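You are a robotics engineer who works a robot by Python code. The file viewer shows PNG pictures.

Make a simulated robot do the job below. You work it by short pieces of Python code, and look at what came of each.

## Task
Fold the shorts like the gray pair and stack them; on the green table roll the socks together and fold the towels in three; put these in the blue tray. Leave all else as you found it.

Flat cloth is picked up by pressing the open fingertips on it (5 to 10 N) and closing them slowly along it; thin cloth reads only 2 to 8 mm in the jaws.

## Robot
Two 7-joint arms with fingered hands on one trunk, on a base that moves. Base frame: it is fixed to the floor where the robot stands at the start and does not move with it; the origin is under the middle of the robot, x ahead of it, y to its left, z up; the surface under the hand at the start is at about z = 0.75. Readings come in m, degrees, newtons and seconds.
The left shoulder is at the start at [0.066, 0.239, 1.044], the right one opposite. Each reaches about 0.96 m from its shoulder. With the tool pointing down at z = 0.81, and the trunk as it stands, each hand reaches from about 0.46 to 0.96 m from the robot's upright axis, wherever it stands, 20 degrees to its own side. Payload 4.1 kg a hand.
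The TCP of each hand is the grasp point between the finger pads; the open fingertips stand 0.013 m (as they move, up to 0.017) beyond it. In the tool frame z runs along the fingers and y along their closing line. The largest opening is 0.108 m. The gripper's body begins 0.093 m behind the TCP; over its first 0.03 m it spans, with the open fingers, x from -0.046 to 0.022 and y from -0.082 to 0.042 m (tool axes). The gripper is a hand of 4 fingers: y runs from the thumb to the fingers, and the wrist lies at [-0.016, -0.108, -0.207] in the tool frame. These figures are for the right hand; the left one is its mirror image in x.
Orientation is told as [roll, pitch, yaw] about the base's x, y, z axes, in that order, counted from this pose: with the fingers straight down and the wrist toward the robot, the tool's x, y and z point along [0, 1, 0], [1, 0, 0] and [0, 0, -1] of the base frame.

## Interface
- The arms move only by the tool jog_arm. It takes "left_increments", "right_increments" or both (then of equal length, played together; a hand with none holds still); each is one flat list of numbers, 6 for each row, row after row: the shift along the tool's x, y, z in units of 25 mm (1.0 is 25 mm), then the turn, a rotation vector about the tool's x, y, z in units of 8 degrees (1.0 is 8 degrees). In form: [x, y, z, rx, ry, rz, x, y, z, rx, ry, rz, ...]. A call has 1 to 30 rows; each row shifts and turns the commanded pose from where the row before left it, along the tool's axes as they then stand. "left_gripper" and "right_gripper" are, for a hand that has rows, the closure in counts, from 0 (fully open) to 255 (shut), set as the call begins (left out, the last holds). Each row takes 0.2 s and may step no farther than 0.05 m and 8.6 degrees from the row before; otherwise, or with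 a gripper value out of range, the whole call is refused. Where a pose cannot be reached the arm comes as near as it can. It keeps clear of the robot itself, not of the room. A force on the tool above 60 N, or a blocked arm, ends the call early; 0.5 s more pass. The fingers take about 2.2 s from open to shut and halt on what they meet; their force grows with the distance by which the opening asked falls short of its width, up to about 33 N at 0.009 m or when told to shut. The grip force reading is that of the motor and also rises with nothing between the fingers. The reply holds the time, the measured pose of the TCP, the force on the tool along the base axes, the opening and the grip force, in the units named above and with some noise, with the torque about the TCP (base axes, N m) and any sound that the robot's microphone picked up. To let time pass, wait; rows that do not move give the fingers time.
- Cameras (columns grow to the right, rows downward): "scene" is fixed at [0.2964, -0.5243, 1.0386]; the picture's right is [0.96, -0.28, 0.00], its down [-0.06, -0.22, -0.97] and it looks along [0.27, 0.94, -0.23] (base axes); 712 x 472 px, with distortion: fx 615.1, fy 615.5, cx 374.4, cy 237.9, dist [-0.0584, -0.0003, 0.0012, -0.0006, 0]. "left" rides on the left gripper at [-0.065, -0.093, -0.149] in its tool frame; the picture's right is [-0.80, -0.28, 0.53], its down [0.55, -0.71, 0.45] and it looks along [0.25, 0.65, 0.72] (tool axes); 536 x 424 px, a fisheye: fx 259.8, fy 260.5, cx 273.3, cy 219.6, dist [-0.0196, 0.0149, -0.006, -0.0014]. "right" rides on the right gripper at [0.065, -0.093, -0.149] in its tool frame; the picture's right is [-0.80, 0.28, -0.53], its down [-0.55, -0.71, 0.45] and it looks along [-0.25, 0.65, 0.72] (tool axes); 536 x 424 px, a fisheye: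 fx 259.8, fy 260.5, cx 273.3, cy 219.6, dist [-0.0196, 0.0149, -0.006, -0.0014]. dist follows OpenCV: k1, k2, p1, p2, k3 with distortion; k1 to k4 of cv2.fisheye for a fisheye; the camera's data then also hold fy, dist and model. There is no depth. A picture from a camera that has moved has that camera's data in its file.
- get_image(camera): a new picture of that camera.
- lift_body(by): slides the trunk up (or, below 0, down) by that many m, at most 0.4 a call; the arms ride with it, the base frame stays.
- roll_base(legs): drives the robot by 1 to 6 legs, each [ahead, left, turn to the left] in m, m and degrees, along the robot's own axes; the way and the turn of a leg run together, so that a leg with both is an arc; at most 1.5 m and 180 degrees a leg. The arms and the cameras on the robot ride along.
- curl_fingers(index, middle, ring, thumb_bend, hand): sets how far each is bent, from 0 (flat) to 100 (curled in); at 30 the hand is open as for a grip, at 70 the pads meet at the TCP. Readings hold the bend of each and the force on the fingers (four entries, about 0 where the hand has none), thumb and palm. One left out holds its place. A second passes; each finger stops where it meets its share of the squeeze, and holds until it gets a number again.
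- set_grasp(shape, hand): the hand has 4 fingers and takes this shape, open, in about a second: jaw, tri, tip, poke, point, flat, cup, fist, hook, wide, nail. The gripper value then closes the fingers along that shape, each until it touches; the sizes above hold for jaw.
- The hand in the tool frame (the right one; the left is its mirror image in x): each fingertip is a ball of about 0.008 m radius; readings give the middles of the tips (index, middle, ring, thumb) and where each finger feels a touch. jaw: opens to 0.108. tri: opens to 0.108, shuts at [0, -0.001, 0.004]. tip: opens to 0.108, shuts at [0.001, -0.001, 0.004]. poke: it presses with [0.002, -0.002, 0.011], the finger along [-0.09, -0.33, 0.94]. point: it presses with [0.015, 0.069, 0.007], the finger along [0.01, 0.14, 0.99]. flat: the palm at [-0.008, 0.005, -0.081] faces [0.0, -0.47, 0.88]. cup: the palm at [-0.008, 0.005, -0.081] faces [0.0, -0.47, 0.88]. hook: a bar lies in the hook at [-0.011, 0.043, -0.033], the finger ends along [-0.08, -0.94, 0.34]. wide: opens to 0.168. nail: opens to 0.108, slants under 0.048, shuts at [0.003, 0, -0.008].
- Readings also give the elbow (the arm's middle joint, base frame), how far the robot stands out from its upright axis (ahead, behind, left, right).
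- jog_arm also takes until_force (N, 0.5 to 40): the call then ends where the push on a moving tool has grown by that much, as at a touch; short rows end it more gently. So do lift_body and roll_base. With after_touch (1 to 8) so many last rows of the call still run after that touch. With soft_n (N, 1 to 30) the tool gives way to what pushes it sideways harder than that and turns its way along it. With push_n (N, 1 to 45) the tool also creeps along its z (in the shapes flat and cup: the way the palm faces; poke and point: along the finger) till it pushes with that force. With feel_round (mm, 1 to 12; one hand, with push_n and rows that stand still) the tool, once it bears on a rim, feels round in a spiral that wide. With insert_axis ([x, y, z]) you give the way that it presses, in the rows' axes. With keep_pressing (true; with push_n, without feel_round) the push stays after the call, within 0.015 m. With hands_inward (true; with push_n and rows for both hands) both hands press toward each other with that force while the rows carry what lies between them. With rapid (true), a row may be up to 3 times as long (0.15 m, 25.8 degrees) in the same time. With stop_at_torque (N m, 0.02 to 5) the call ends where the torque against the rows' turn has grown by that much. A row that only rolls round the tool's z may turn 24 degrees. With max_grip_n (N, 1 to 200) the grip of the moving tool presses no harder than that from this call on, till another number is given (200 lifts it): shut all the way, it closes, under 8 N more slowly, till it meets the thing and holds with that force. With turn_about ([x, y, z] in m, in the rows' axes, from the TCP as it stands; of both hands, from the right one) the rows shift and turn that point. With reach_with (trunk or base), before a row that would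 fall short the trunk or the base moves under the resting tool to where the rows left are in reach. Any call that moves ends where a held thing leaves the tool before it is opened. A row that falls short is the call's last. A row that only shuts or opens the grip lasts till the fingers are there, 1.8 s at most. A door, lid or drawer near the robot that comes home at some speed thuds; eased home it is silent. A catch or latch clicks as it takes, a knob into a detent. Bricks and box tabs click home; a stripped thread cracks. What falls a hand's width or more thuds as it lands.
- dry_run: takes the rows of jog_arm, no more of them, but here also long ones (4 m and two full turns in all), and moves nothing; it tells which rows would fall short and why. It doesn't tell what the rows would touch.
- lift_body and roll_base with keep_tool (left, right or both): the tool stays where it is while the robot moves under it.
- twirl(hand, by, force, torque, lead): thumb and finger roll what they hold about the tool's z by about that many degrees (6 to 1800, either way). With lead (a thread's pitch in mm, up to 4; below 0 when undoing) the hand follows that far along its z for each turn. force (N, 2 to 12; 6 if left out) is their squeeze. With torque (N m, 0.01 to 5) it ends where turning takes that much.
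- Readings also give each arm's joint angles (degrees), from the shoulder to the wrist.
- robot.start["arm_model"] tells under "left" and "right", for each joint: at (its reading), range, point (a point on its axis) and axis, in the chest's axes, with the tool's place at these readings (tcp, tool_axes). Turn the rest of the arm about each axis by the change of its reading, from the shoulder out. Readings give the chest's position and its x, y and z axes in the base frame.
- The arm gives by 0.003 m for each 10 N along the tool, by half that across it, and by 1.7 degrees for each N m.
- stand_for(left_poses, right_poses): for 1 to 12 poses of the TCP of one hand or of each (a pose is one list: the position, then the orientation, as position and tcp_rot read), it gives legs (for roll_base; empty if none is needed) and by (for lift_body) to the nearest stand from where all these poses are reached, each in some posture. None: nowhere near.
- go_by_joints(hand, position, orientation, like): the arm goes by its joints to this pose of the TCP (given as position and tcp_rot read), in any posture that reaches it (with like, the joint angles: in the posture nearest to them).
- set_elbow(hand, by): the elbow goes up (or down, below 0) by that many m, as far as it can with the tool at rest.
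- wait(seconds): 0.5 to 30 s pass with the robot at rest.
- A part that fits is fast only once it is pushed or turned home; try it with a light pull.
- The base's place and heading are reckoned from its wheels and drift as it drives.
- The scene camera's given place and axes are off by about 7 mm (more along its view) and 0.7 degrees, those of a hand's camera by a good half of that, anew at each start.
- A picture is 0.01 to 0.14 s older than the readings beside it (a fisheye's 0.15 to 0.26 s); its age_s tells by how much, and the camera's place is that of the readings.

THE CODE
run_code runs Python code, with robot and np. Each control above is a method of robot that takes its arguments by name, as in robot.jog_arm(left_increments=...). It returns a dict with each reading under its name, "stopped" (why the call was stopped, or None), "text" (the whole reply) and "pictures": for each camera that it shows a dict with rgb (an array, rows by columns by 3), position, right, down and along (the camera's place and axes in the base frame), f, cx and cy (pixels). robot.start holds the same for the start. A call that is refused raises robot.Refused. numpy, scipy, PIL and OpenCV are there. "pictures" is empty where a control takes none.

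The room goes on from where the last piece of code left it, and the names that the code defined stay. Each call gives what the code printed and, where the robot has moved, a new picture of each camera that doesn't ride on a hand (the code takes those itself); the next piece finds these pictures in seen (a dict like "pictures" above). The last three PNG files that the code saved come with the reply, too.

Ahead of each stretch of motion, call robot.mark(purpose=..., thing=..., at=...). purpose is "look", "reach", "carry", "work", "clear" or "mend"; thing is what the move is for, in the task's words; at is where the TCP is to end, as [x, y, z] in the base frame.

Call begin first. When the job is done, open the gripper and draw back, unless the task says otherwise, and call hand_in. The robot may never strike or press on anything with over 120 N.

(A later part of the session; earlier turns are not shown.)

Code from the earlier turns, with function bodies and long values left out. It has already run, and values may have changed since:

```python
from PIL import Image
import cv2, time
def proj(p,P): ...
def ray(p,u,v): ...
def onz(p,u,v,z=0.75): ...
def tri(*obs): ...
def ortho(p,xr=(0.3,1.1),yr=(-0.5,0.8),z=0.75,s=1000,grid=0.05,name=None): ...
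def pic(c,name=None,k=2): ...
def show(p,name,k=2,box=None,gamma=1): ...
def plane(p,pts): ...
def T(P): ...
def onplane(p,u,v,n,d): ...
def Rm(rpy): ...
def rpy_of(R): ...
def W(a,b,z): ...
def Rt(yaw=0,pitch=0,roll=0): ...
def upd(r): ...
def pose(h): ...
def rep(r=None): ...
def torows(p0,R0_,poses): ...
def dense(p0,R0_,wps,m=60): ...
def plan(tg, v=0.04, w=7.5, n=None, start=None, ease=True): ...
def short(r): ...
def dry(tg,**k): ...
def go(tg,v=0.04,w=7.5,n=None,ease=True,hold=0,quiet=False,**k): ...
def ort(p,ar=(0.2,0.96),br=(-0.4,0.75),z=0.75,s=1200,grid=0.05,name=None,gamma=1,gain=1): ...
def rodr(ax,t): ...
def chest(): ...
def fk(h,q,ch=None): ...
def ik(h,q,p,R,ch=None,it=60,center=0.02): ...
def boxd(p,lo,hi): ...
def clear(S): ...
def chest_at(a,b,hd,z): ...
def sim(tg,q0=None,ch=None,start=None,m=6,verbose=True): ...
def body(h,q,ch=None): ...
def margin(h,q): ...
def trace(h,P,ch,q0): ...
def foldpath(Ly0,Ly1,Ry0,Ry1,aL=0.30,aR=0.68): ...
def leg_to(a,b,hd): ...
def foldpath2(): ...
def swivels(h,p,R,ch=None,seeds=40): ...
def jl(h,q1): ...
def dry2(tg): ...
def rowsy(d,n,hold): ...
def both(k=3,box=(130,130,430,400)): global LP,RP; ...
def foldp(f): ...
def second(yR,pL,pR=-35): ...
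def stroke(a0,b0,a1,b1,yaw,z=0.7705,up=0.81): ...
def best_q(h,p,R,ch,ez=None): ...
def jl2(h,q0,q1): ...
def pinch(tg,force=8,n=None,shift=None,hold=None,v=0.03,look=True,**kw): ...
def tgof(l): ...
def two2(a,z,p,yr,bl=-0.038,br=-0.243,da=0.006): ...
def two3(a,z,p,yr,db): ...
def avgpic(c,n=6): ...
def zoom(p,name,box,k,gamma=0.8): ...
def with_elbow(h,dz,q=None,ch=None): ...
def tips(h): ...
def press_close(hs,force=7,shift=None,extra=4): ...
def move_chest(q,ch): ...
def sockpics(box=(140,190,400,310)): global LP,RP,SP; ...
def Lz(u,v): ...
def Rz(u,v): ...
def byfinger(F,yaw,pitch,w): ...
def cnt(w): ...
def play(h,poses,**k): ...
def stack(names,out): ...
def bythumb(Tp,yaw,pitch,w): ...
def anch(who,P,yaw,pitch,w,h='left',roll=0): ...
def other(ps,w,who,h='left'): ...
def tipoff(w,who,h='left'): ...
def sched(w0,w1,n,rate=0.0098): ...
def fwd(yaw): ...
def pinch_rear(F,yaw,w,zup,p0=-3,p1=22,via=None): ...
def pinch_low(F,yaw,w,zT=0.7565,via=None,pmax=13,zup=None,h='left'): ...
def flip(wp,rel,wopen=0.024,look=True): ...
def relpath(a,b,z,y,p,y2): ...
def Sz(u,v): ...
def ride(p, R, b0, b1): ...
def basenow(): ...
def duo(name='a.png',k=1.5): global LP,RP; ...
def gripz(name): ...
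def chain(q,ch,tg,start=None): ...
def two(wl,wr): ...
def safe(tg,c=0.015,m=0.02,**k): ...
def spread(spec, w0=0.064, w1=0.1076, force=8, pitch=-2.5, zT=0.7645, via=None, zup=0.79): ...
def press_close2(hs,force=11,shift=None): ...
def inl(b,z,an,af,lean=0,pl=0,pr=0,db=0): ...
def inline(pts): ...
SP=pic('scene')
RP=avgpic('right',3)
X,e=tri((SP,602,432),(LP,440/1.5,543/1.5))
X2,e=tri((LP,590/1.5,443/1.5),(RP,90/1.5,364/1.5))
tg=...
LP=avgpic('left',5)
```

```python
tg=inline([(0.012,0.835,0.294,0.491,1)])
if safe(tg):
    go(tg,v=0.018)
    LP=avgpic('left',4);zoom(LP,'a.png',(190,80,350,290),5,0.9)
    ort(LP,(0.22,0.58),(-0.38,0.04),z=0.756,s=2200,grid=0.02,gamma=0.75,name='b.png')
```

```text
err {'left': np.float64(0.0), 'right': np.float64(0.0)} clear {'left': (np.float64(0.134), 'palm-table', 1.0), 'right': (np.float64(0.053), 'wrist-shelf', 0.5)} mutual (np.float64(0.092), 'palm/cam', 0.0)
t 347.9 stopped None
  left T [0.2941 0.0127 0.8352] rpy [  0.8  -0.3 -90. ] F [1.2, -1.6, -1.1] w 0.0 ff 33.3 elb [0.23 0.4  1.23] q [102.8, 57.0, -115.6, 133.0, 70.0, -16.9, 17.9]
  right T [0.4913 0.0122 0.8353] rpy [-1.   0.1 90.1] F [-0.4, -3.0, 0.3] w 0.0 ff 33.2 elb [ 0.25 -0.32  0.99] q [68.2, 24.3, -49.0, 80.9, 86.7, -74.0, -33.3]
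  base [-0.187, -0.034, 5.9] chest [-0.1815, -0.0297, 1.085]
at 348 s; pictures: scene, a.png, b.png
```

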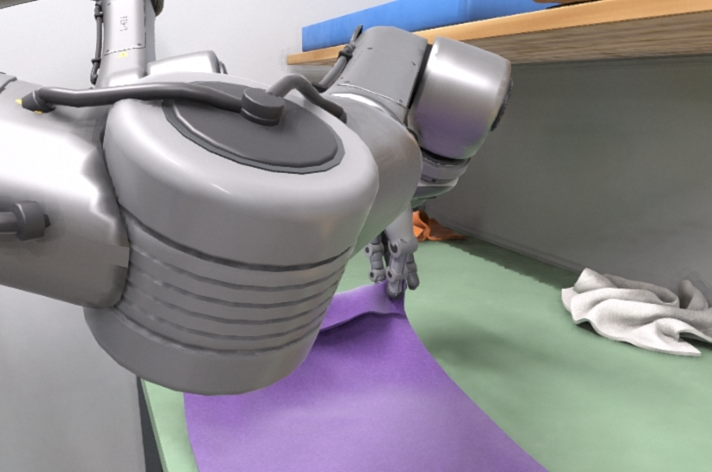

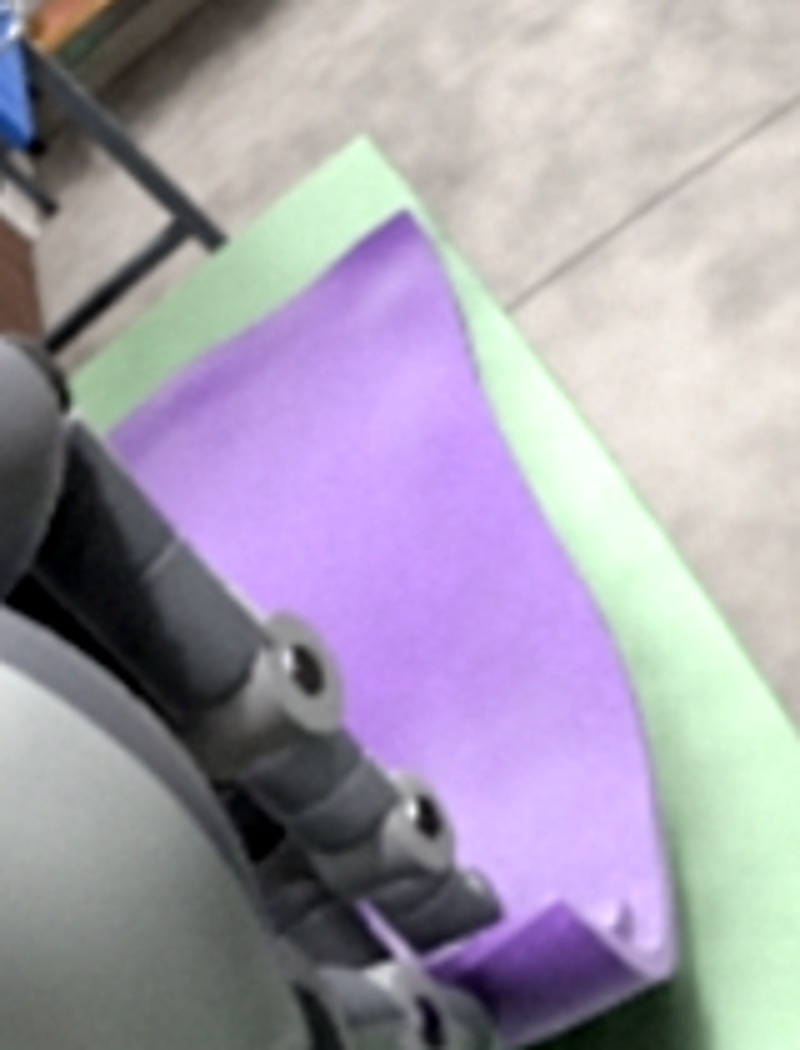

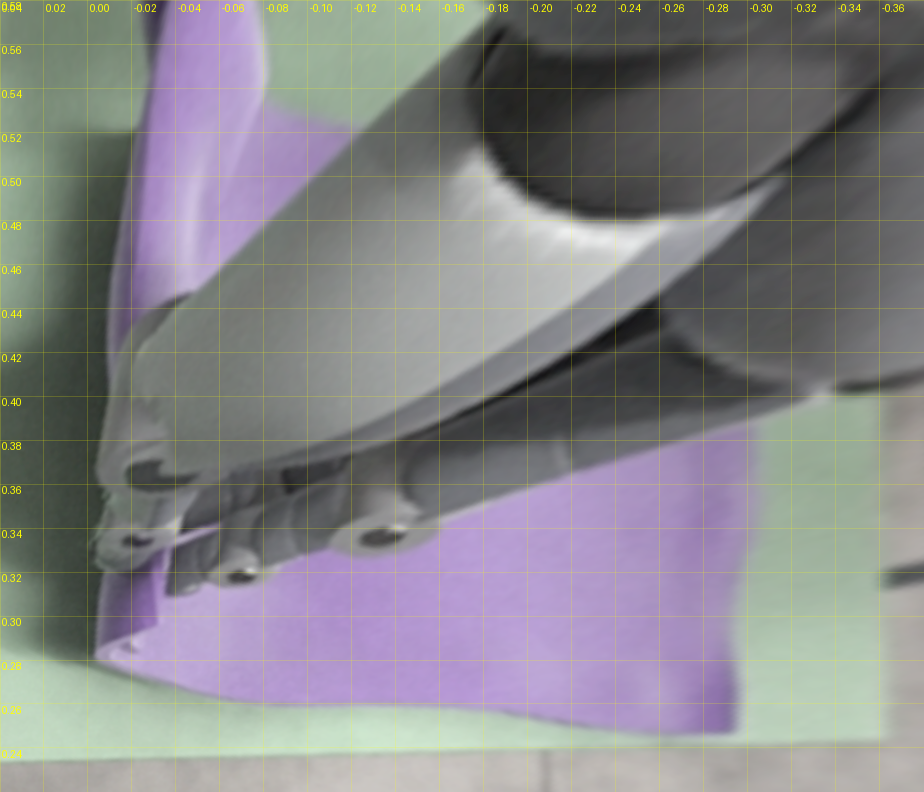

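```python
tg=inline([(-0.02,0.842,0.293,0.490,0),(-0.062,0.824,0.292,0.489,0),(-0.108,0.802,0.292,0.489,0),(-0.108,0.796,0.292,0.489,0),(-0.092,0.772,0.292,0.489,0)])
if safe(tg):
    go(tg,v=0.018)
    duo('a.png')
```

```text
err {'left': np.float64(0.0), 'right': np.float64(0.0)} clear {'left': (np.float64(0.071), 'palm-table', 5.0), 'right': (np.float64(0.047), 'wrist-shelf', 1.0)} mutual (np.float64(0.093), 'palm/cam', 0.0)
t 354.6 stopped None
  left T [ 0.2916 -0.0932  0.7729] rpy [  0.3   0.  -89.9] F [0.4, -2.0, 3.1] w 0.0 ff 32.9 elb [0.29 0.32 1.14] q [90.8, 40.0, -106.9, 121.6, 55.6, -24.2, 32.4]
  right T [ 0.488  -0.093   0.7727] rpy [ 0.   0.2 90. ] F [-0.3, -2.2, 4.0] w 0.0 ff 33.1 elb [ 0.21 -0.39  0.96] q [59.9, 32.6, -47.7, 82.5, 89.6, -73.8, -43.2]
  base [-0.187, -0.034, 5.9] chest [-0.182, -0.0306, 1.0851]
at 355 s; pictures: scene, a.png
```

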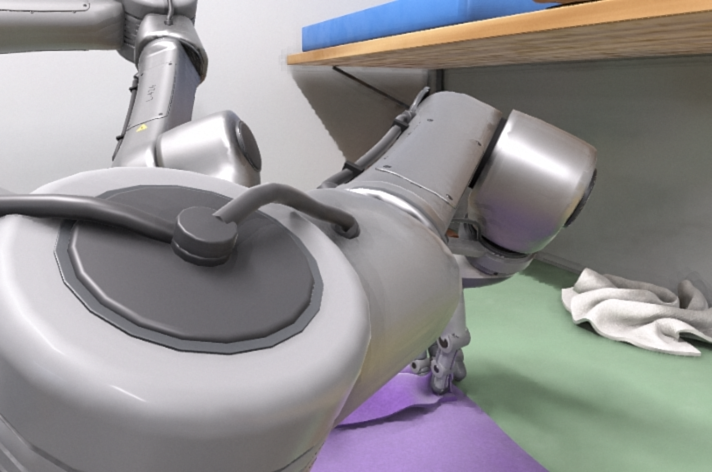

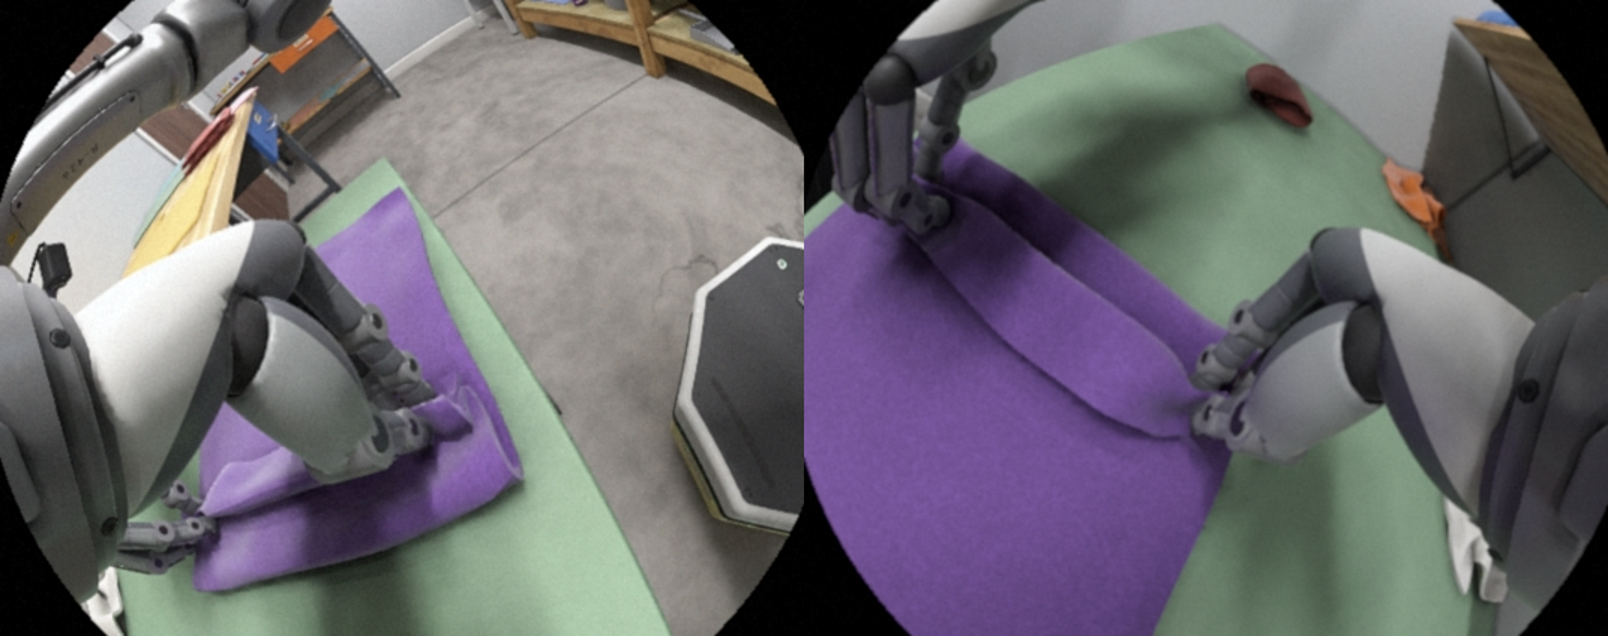

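```python
robot.mark(purpose='reach',thing='purple towel: its first fold, to turn it over onto the last third',at=[float(x) for x in W(0.29,-0.04,0.766)])
tg=inline([(-0.116,0.7745,0.2916,0.488,0)])
go(tg,n=5,ease=False,quiet=True,left_gripper=cnt(0.047),right_gripper=cnt(0.047))
tg=inline([(-0.118,0.80,0.292,0.488,0),(-0.085,0.84,0.292,0.488,0)])
go(tg,v=0.03)
def orts(ar,br,s=1800,name='b.png',z=0.756,n=3,grid=0.02):
    global LP,RP
    time.sleep(0.25);LP=avgpic('left',n);RP=avgpic('right',n)
    I1=ort(LP,ar,br,z=z,s=s,grid=grid,gamma=0.75);I2=ort(RP,ar,br,z=z,s=s,grid=grid,gamma=0.75)
    Image.fromarray(np.hstack([np.array(I1),np.array(I2)])).save(name)
orts((0.22,0.58),(-0.34,0.04),s=2000);duo('a.png')
```

```text
t 358.1 stopped None
  left T [ 0.2917 -0.0843  0.8397] rpy [ -0.1  -0.3 -89.9] F [0.5, -0.9, -0.6] w 0.0472 ff 0.0 elb [0.27 0.33 1.21] q [101.5, 44.1, -108.3, 126.1, 67.1, -21.1, 29.3]
  right T [ 0.4881 -0.0848  0.8397] rpy [-0.2 -0.3 90. ] F [-0.7, -2.9, -0.7] w 0.0484 ff 0.1 elb [ 0.22 -0.39  0.99] q [64.0, 34.0, -45.0, 85.5, 92.0, -77.5, -38.5]
  base [-0.187, -0.034, 6.0] chest [-0.1814, -0.0304, 1.0858]
at 358 s; pictures: scene, b.png, a.png
```

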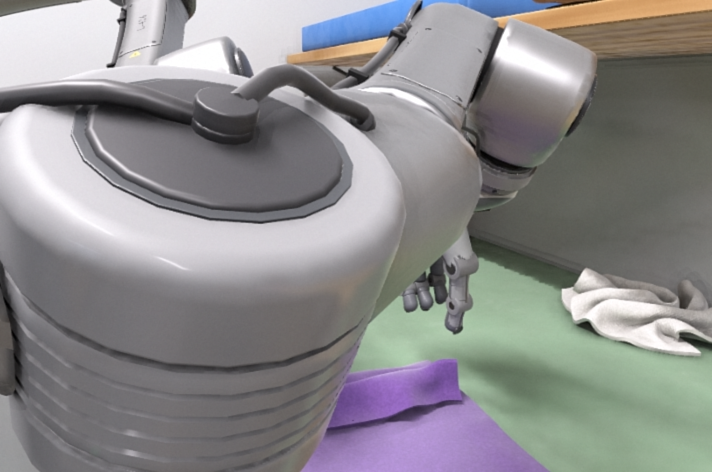

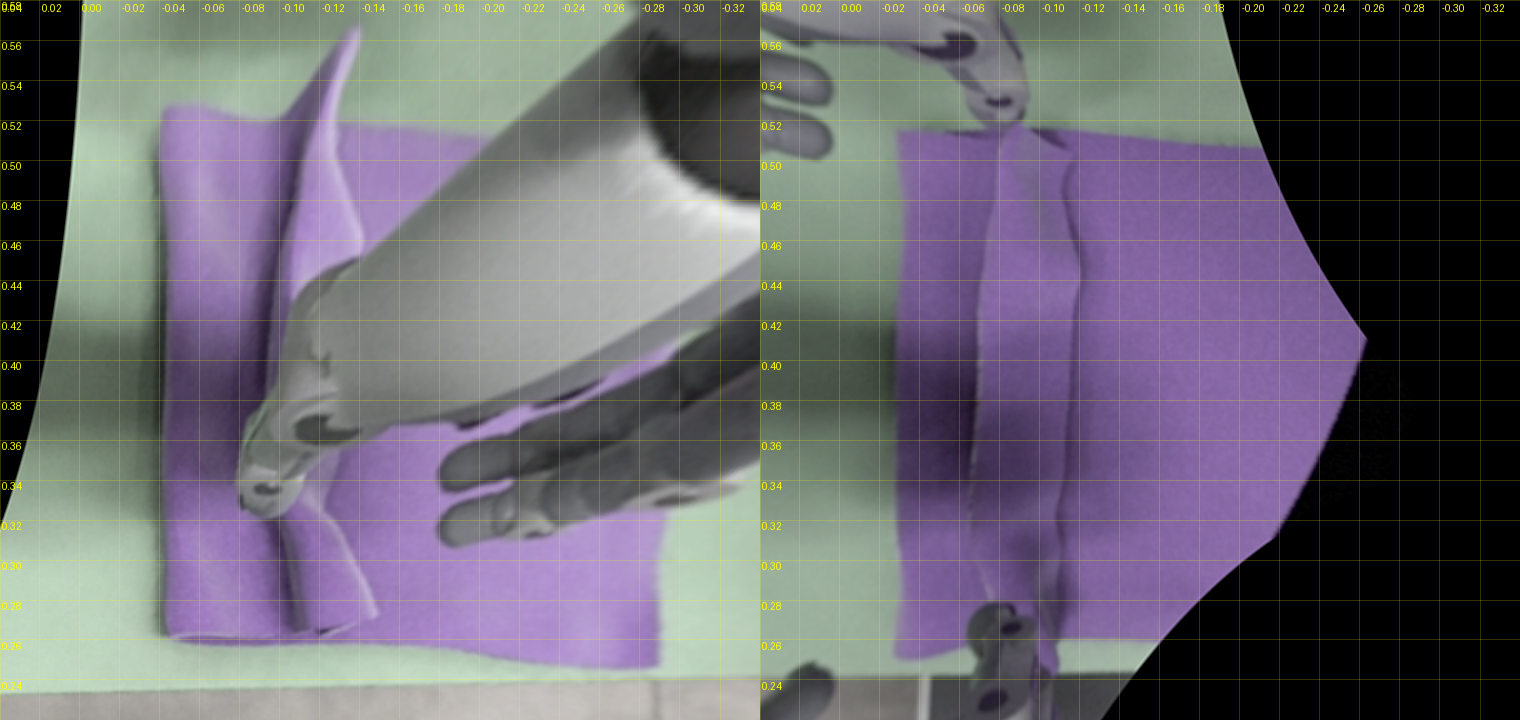

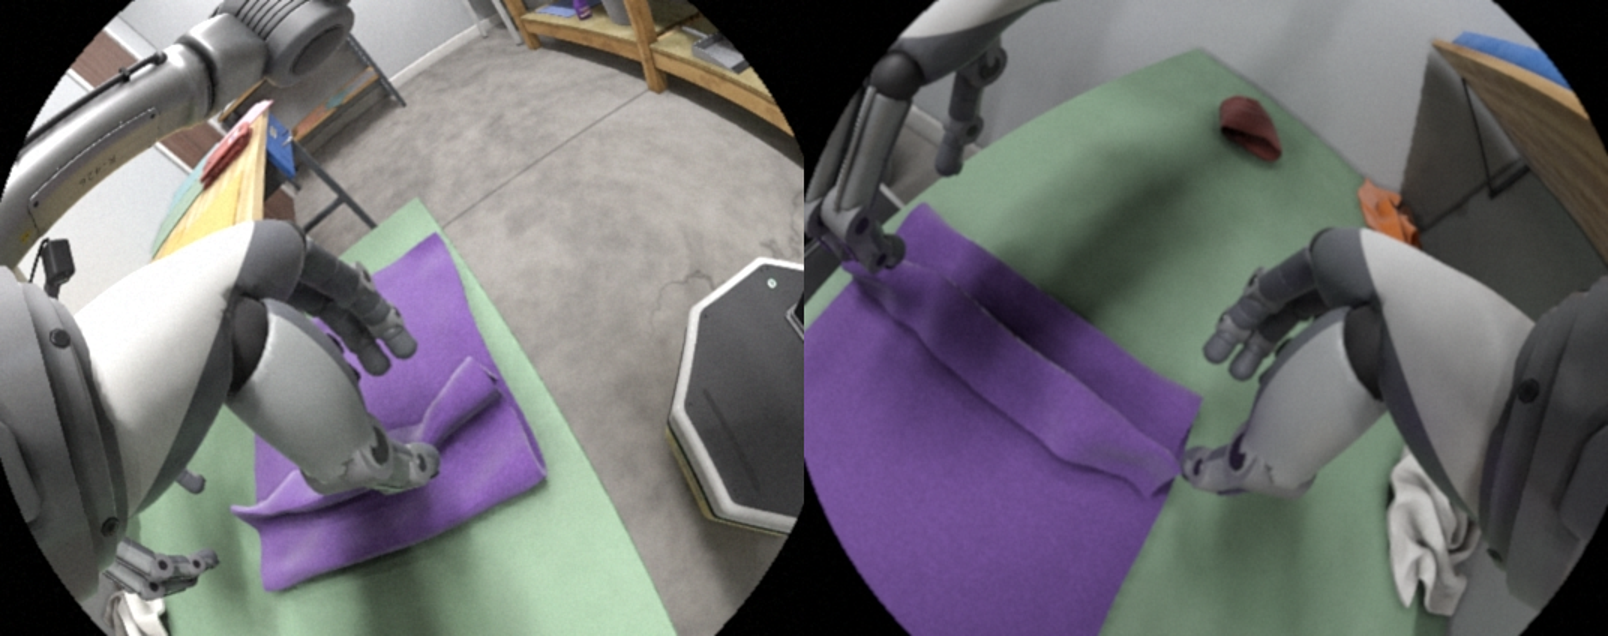

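```python
w=0.038
tg=two([(0.290,-0.047,0.795,-90,-3.5),(0.290,-0.047,0.766,-90,-3.5)],[(0.487,-0.047,0.795,90,2),(0.487,-0.047,0.766,90,2)])
if safe(tg):
    go(tg,v=0.025,quiet=True,left_gripper=cnt(w),right_gripper=cnt(w))
    press_close2(['left','right'],9,shift={'left':0.015,'right':-0.015})
    duo('a.png');gripz('b.png')
    robot.mark(purpose='work',thing='purple towel: second fold',at=[float(x) for x in W(0.29,-0.267,0.778)])
    go(two([(0.290,-0.075,0.81,-90,0)],[(0.487,-0.075,0.81,90,0)]),v=0.015)
    duo('a.png');gripz('c.png');stack(['b.png','c.png'],'b.png')
```

```text
err {'left': np.float64(0.0), 'right': np.float64(0.0)} clear {'left': (np.float64(0.066), 'palm-table', 2.0), 'right': (np.float64(0.053), 'wrist-shelf', 0.0)} mutual (np.float64(0.094), 'palm/cam', 0.0)
pressed {'left': ([0.7642, 0.764, 0.7672, 0.7606], [2.3, -1.1, 7.3]), 'right': ([0.7603, 0.7595, 0.7644, 0.7632], [1.6, -3.0, 9.4])} None
closed {'left': ([[0.2786, -0.0692, 0.7636], [0.3005, -0.0688, 0.764], [0.317, -0.0642, 0.7677], [0.2888, -0.0552, 0.7638]], [1.4, -1.6, 9.6], 0.0), 'right': ([[0.4778, -0.0569, 0.7614], [0.4956, -0.057, 0.7608], [0.5149, -0.0623, 0.765], [0.4852, -0.0718, 0.7642]], [-0.9, -1.3, 10.6], 0.0)}
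t 365.5 stopped None
  left T [ 0.2904 -0.0739  0.8061] rpy [ -0.2   0.2 -90.1] F [0.7, -1.1, -1.5] w 0.0 ff 33.2 elb [0.28 0.34 1.18] q [95.7, 44.1, -107.6, 125.5, 62.2, -23.0, 29.1]
  right T [ 0.4865 -0.0758  0.8049] rpy [ 0.1  0.4 90. ] F [-0.4, -2.7, -0.5] w 0.0 ff 33.2 elb [ 0.22 -0.38  0.97] q [62.5, 32.3, -47.4, 84.3, 90.1, -75.2, -39.4]
  base [-0.187, -0.034, 5.9] chest [-0.1814, -0.0301, 1.0853]
at 366 s; pictures: scene, a.png, c.png, b.png
```

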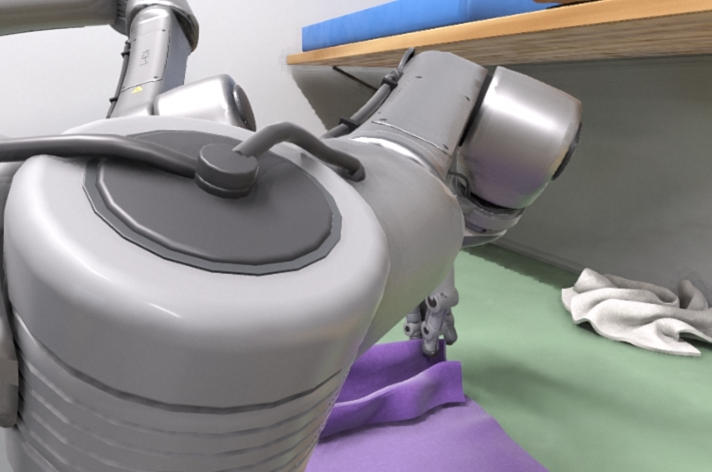

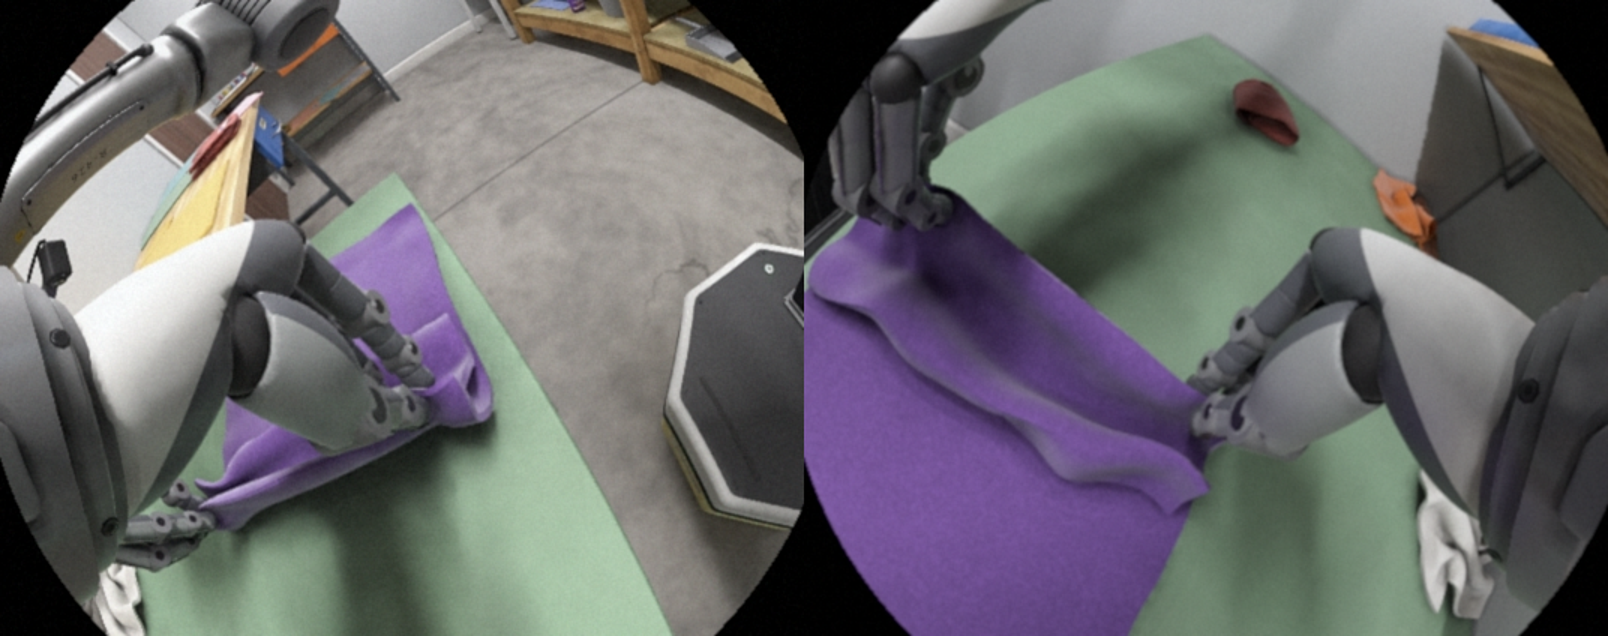

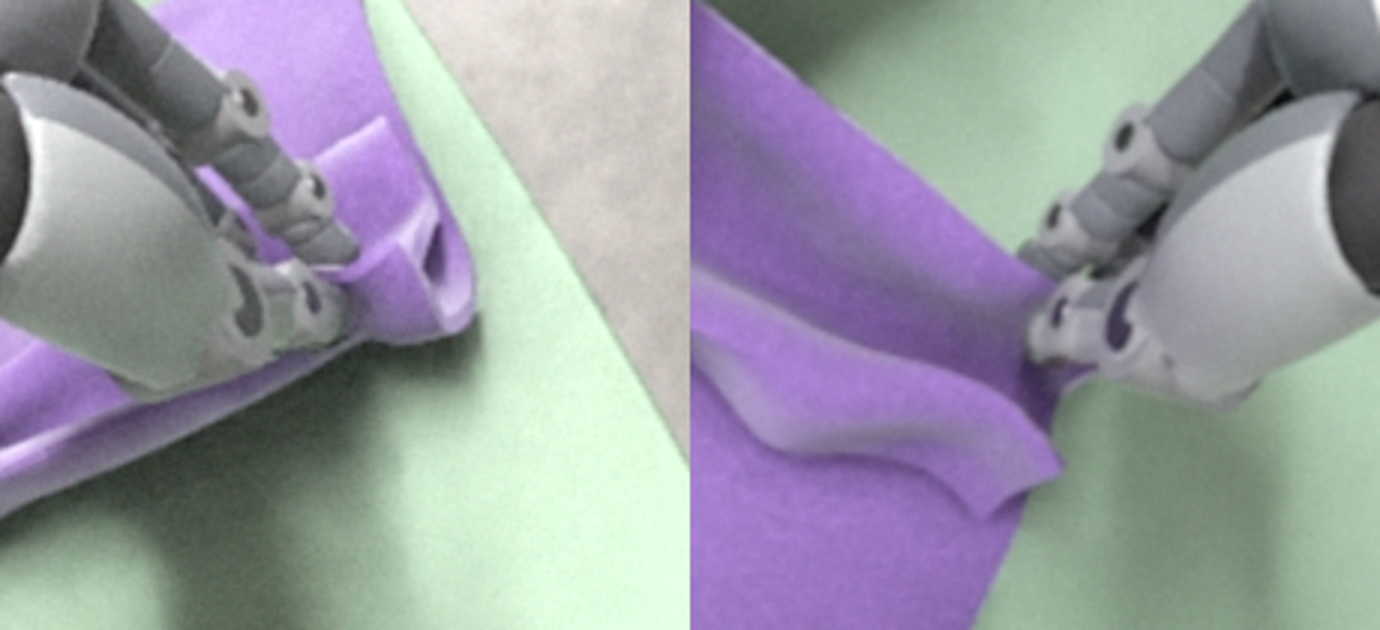

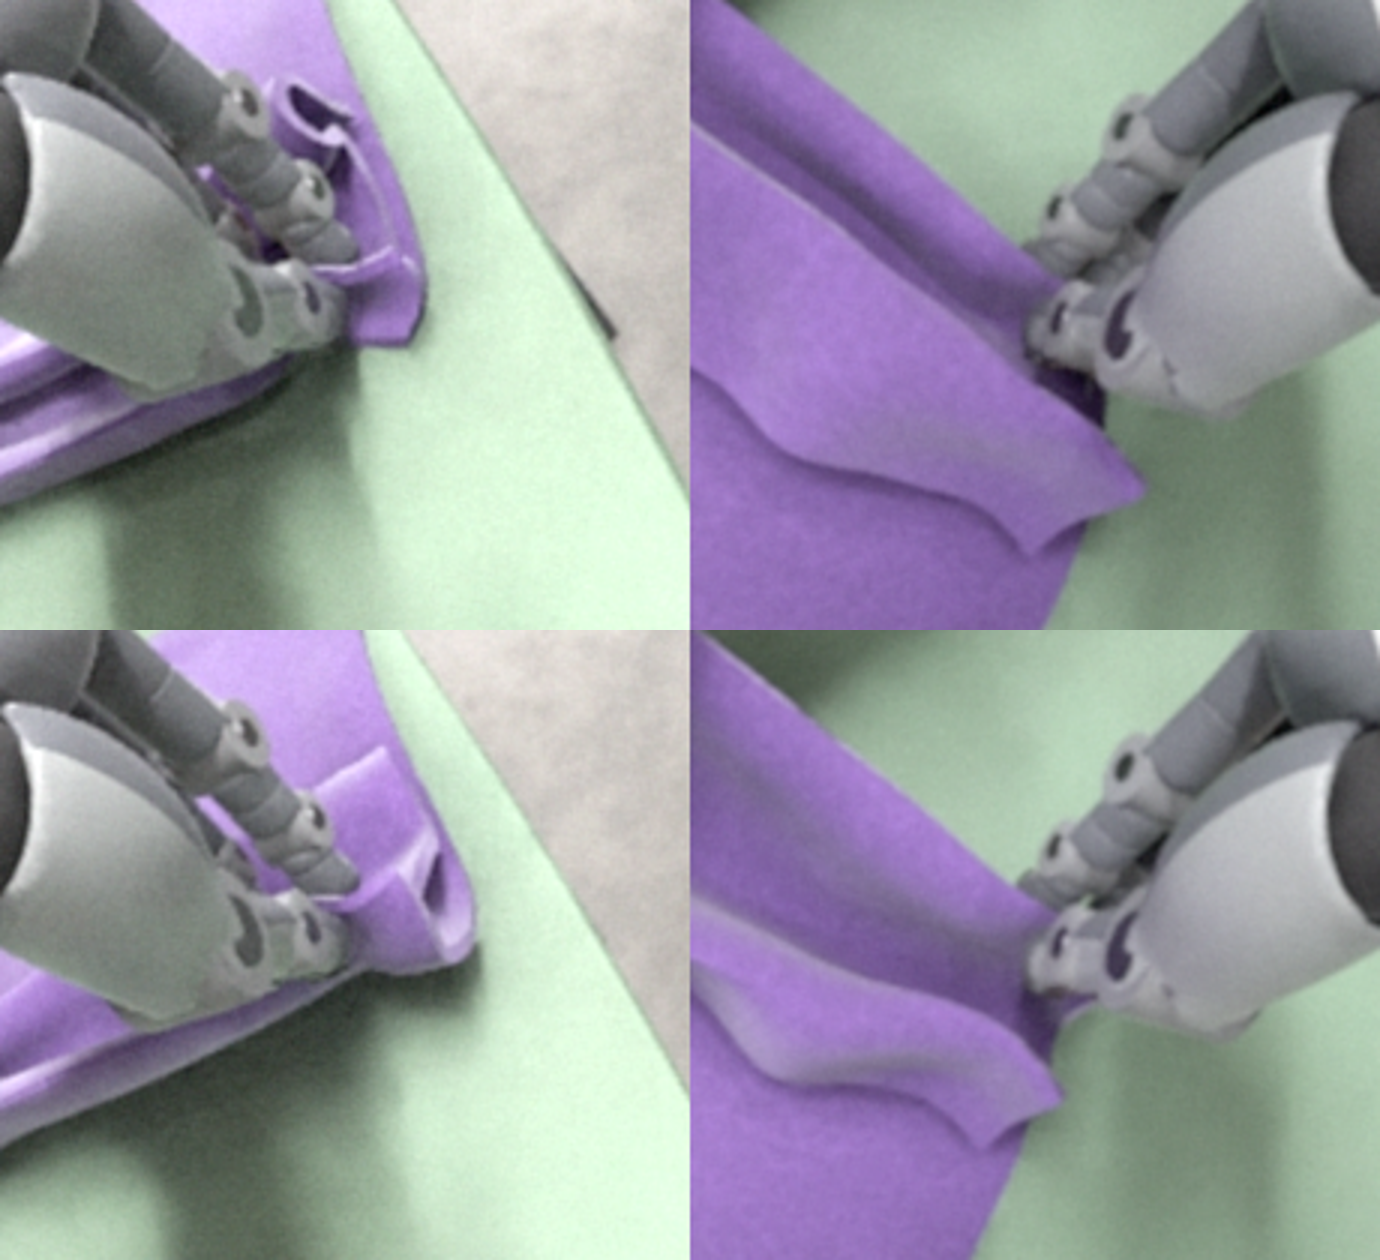

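```python
tg=two([(0.289,-0.11,0.85,-90,3),(0.288,-0.157,0.873,-90,8)],[(0.487,-0.11,0.85,90,-3),(0.487,-0.157,0.873,90,-8)])
if safe(tg):
    go(tg,v=0.018)
    duo('a.png');zoom(RP,'b.png',(0,100,330,400),4,0.7)
```

```text
err {'left': np.float64(0.0), 'right': np.float64(0.0)} clear {'left': (np.float64(0.107), 'palm-table', 0.0), 'right': (np.float64(0.045), 'wrist-shelf', 1.8)} mutual (np.float64(0.093), 'palm/cam', 0.0)
t 367.9 stopped None
  left T [ 0.2883 -0.1585  0.8726] rpy [ -0.1   8.1 -89.9] F [2.9, -0.8, -1.8] w 0.0 ff 33.0 elb [0.27 0.22 1.26] q [112.2, 30.8, -104.4, 116.6, 90.0, -28.1, 22.7]
  right T [ 0.4866 -0.1576  0.8725] rpy [-0.2 -8.1 90. ] F [-0.6, -1.9, 0.2] w 0.0 ff 33.2 elb [ 0.2  -0.44  0.99] q [60.4, 41.6, -36.9, 85.8, 101.7, -79.7, -46.1]
  base [-0.187, -0.034, 6.0] chest [-0.1813, -0.0312, 1.085]
at 368 s; pictures: scene, a.png, b.png
```

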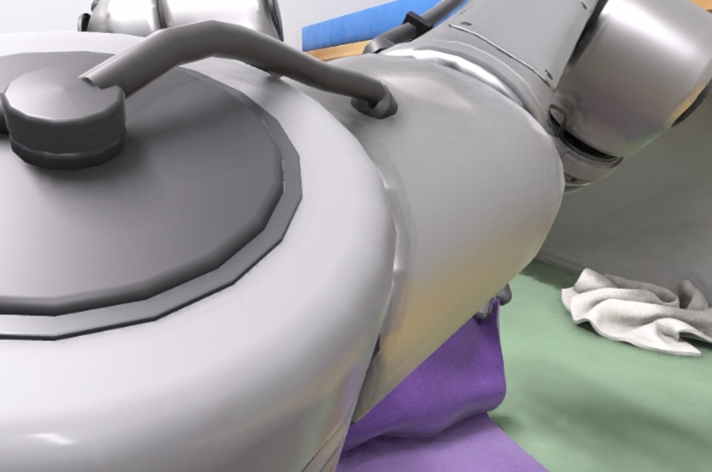

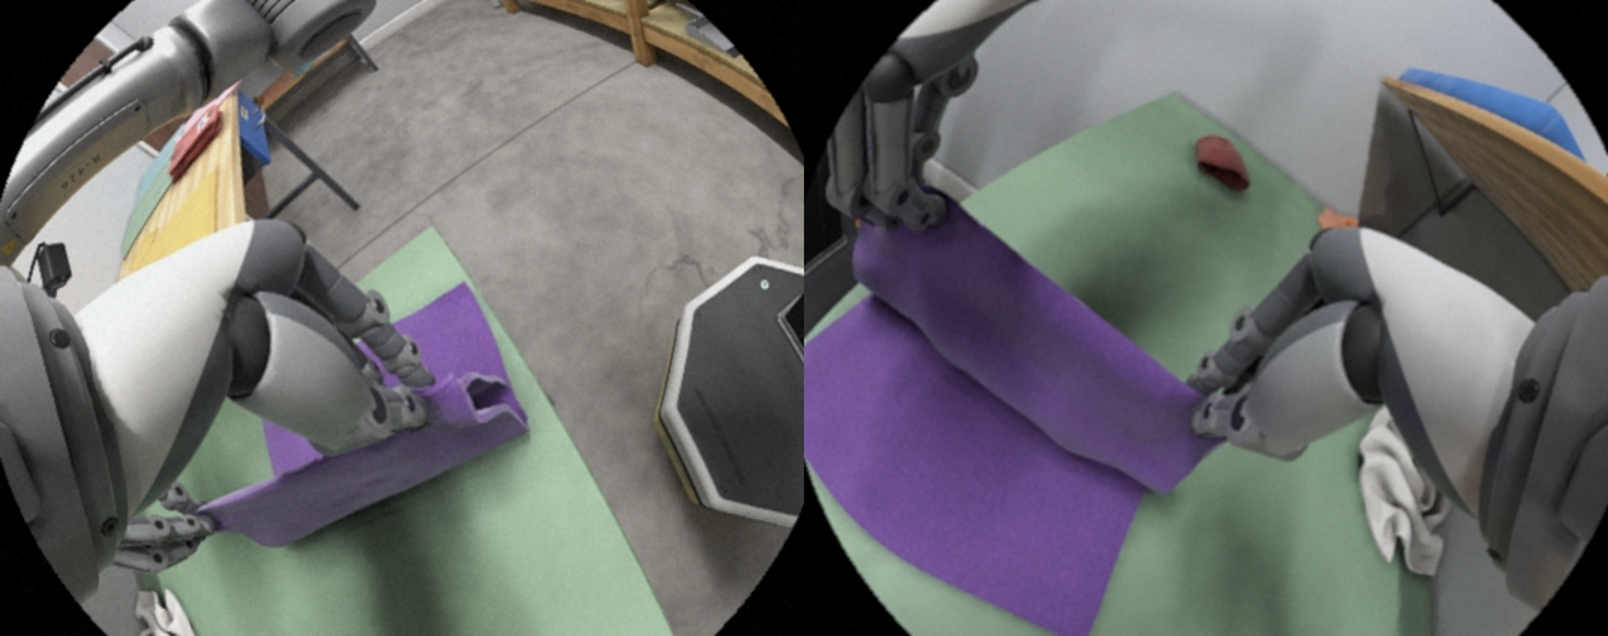

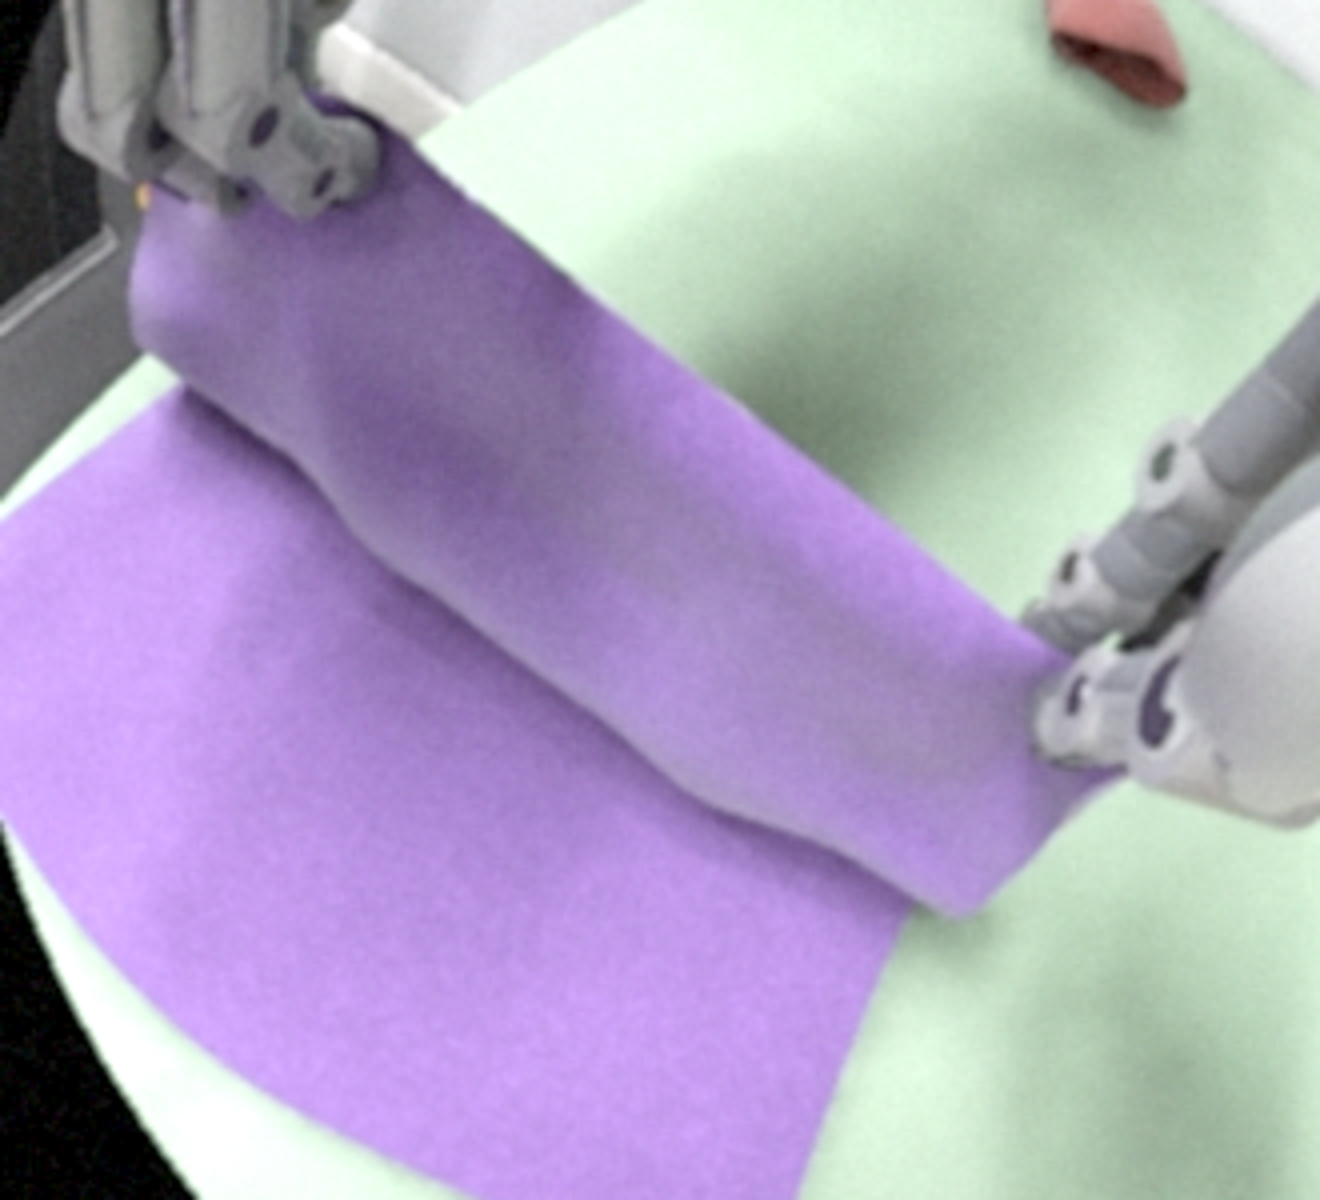

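```python
print(np.round(T(onz(LP,465/1.5,282/1.5,0.756)),3),np.round(T(onz(RP,0,100+825/4,0.756)),3),np.round(T(onz(RP,500/4,100+1200/4,0.756)),3))
tg=two([(0.288,-0.21,0.853,-90,16),(0.286,-0.252,0.815,-90,24),(0.285,-0.268,0.783,-90,28)],[(0.487,-0.21,0.853,90,-13),(0.485,-0.252,0.815,90,-17),(0.484,-0.268,0.783,90,-20)])
if safe(tg,verbose=2):
    go(tg,v=0.018)
    orts((0.22,0.58),(-0.36,-0.06),s=2200);duo('a.png')
```

```text
[ 0.245 -0.283  0.756] [ 0.303 -0.278  0.756] [ 0.443 -0.278  0.756]
0 {'left': ([111, 31, -103, 117, 89, -29, 23], [0.27, 0.22, 1.26]), 'right': ([61, 42, -37, 86, 102, -79, -46], [0.2, -0.44, 0.99])}
1 {'left': ([107, 20, -96, 104, 95, -44, 18], [0.28, 0.15, 1.21]), 'right': ([57, 45, -34, 80, 108, -80, -56], [0.18, -0.47, 0.98])}
2 {'left': ([103, 8, -92, 90, 97, -56, 14], [0.27, 0.09, 1.16]), 'right': ([53, 45, -32, 74, 111, -82, -65], [0.16, -0.48, 0.96])}
3 {'left': ([98, 1, -91, 81, 94, -62, 11], [0.26, 0.06, 1.12]), 'right': ([50, 44, -30, 69, 112, -83, -72], [0.16, -0.47, 0.94])}
err {'left': np.float64(0.0), 'right': np.float64(0.0)} clear {'left': (np.float64(0.06), 'palm-table', 3.0), 'right': (np.float64(0.048), 'wrist-shelf', 0.0)} mutual (np.float64(0.073), 'palm/fore', 3.0)
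t 370.7 stopped None
  left T [ 0.2851 -0.268   0.7826] rpy [  0.1  28.  -89.9] F [1.7, -0.7, -1.5] w 0.0 ff 33.2 elb [0.24 0.03 1.18] q [109.0, -0.1, -101.3, 81.1, 107.6, -50.6, 9.2]
  right T [ 0.4834 -0.2683  0.7825] rpy [  0.3 -20.1  89.8] F [-2.4, -1.9, 2.0] w 0.0 ff 33.6 elb [ 0.15 -0.47  0.94] q [49.7, 43.9, -29.0, 70.0, 111.8, -83.3, -70.9]
  base [-0.187, -0.034, 6.0] chest [-0.1815, -0.0326, 1.0843]
at 371 s; pictures: scene, b.png, a.png
```

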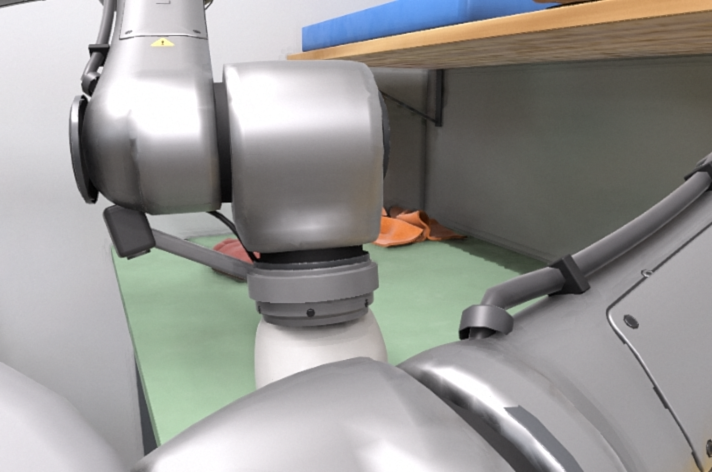

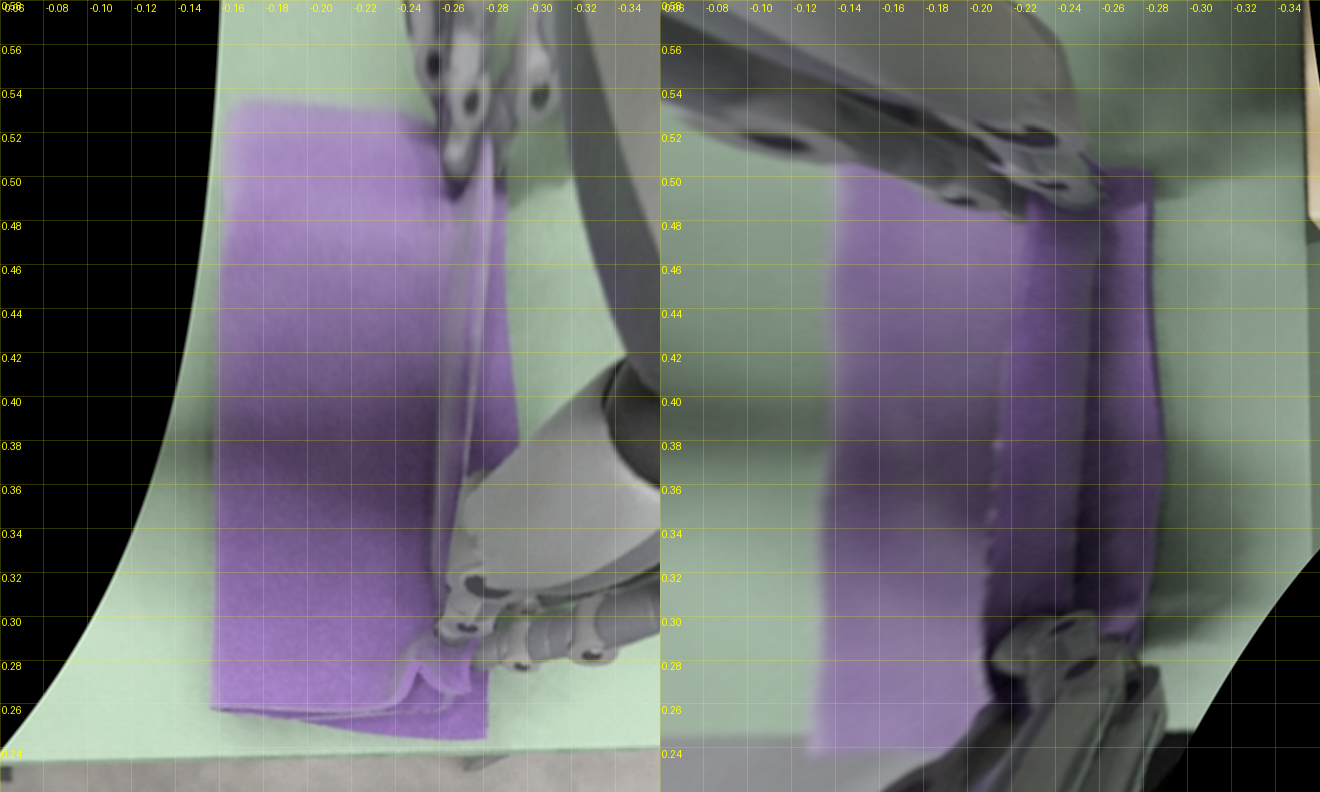

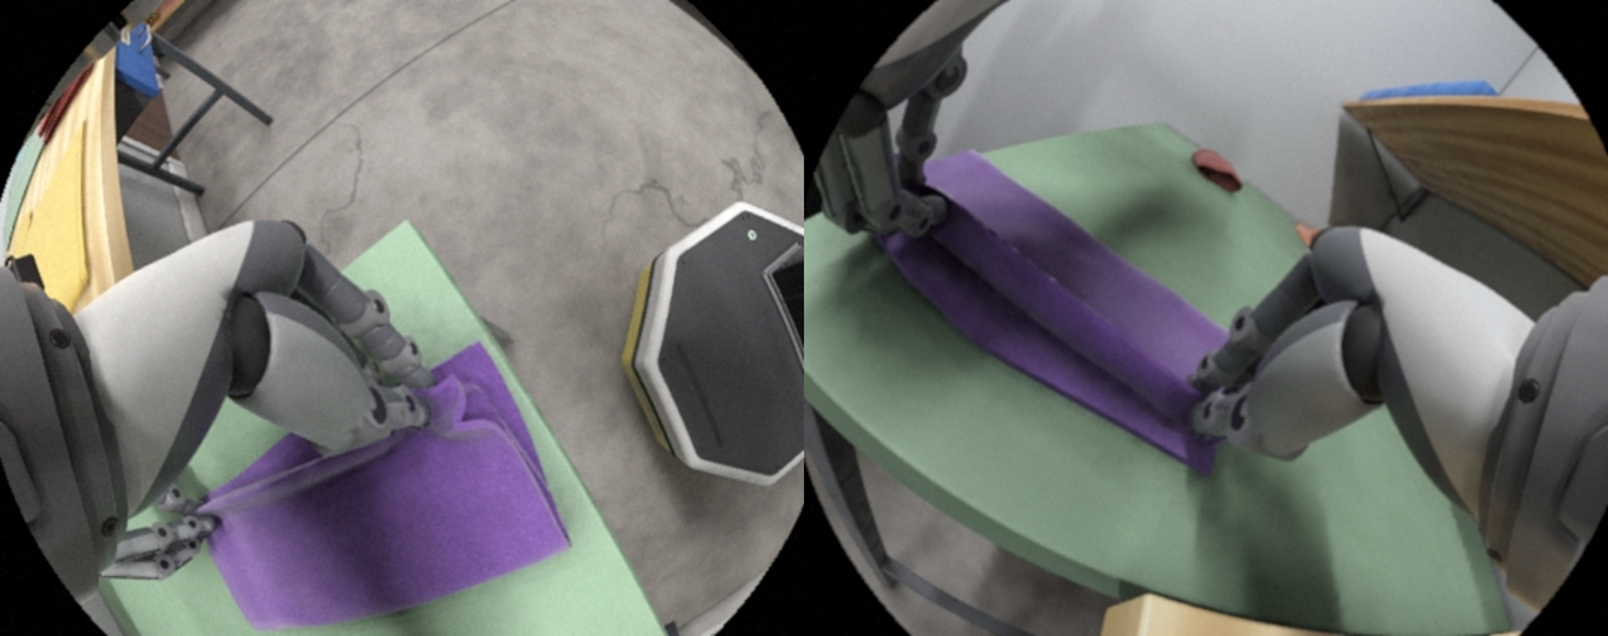

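```python
robot.mark(purpose='clear',thing='purple towel: let go',at=[float(x) for x in W(0.33,-0.15,0.89)])
tg=two([(0.285,-0.274,0.784,-90,28),(0.285,-0.292,0.79,-90,26),(0.286,-0.303,0.805,-90,20)],[(0.4834,-0.274,0.784,90,-20),(0.4834,-0.292,0.79,90,-18),(0.4834,-0.303,0.805,90,-12)])
if safe(tg):
    go(tg,n=6,ease=False,quiet=True,left_gripper=cnt(0.022),right_gripper=cnt(0.022))
    tg=two([(0.29,-0.285,0.85,-88,10),(0.36,-0.08,0.89,-55,0)],[(0.483,-0.295,0.85,85,-5),(0.47,-0.26,0.87,45,-5)])
    if safe(tg):
        go(tg,v=0.04)
        orts((0.22,0.58),(-0.36,-0.06),s=2200,z=0.76);duo('a.png')
```

```text
err {'left': np.float64(0.0), 'right': np.float64(0.0)} clear {'left': (np.float64(0.061), 'palm-table', 0.0), 'right': (np.float64(0.086), 'palm-table', 1.0)} mutual (np.float64(0.065), 'palm/fore', 2.5)
err {'left': np.float64(0.0), 'right': np.float64(0.0)} clear {'left': (np.float64(0.091), 'palm-table', 0.0), 'right': (np.float64(0.088), 'wrist-shelf', 1.0)} mutual (np.float64(0.065), 'palm/fore', 0.0)
t 375.3 stopped None
  left T [ 0.3595 -0.0795  0.8909] rpy [ -0.1   0.1 -54.7] F [0.4, -1.1, -1.8] w 0.023 ff 0.0 elb [0.27 0.34 1.22] q [101.2, 46.6, -101.9, 124.7, 53.6, -40.4, 68.9]
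  right T [ 0.4698 -0.26    0.8695] rpy [ 0.  -4.9 45.2] F [-0.1, -0.7, -0.2] w 0.023 ff 0.0 elb [ 0.11 -0.54  0.98] q [47.5, 57.7, -36.6, 109.8, 74.0, -63.9, 3.7]
  base [-0.187, -0.034, 5.9] chest [-0.1817, -0.0316, 1.0849]
at 375 s; pictures: scene, b.png, a.png
```

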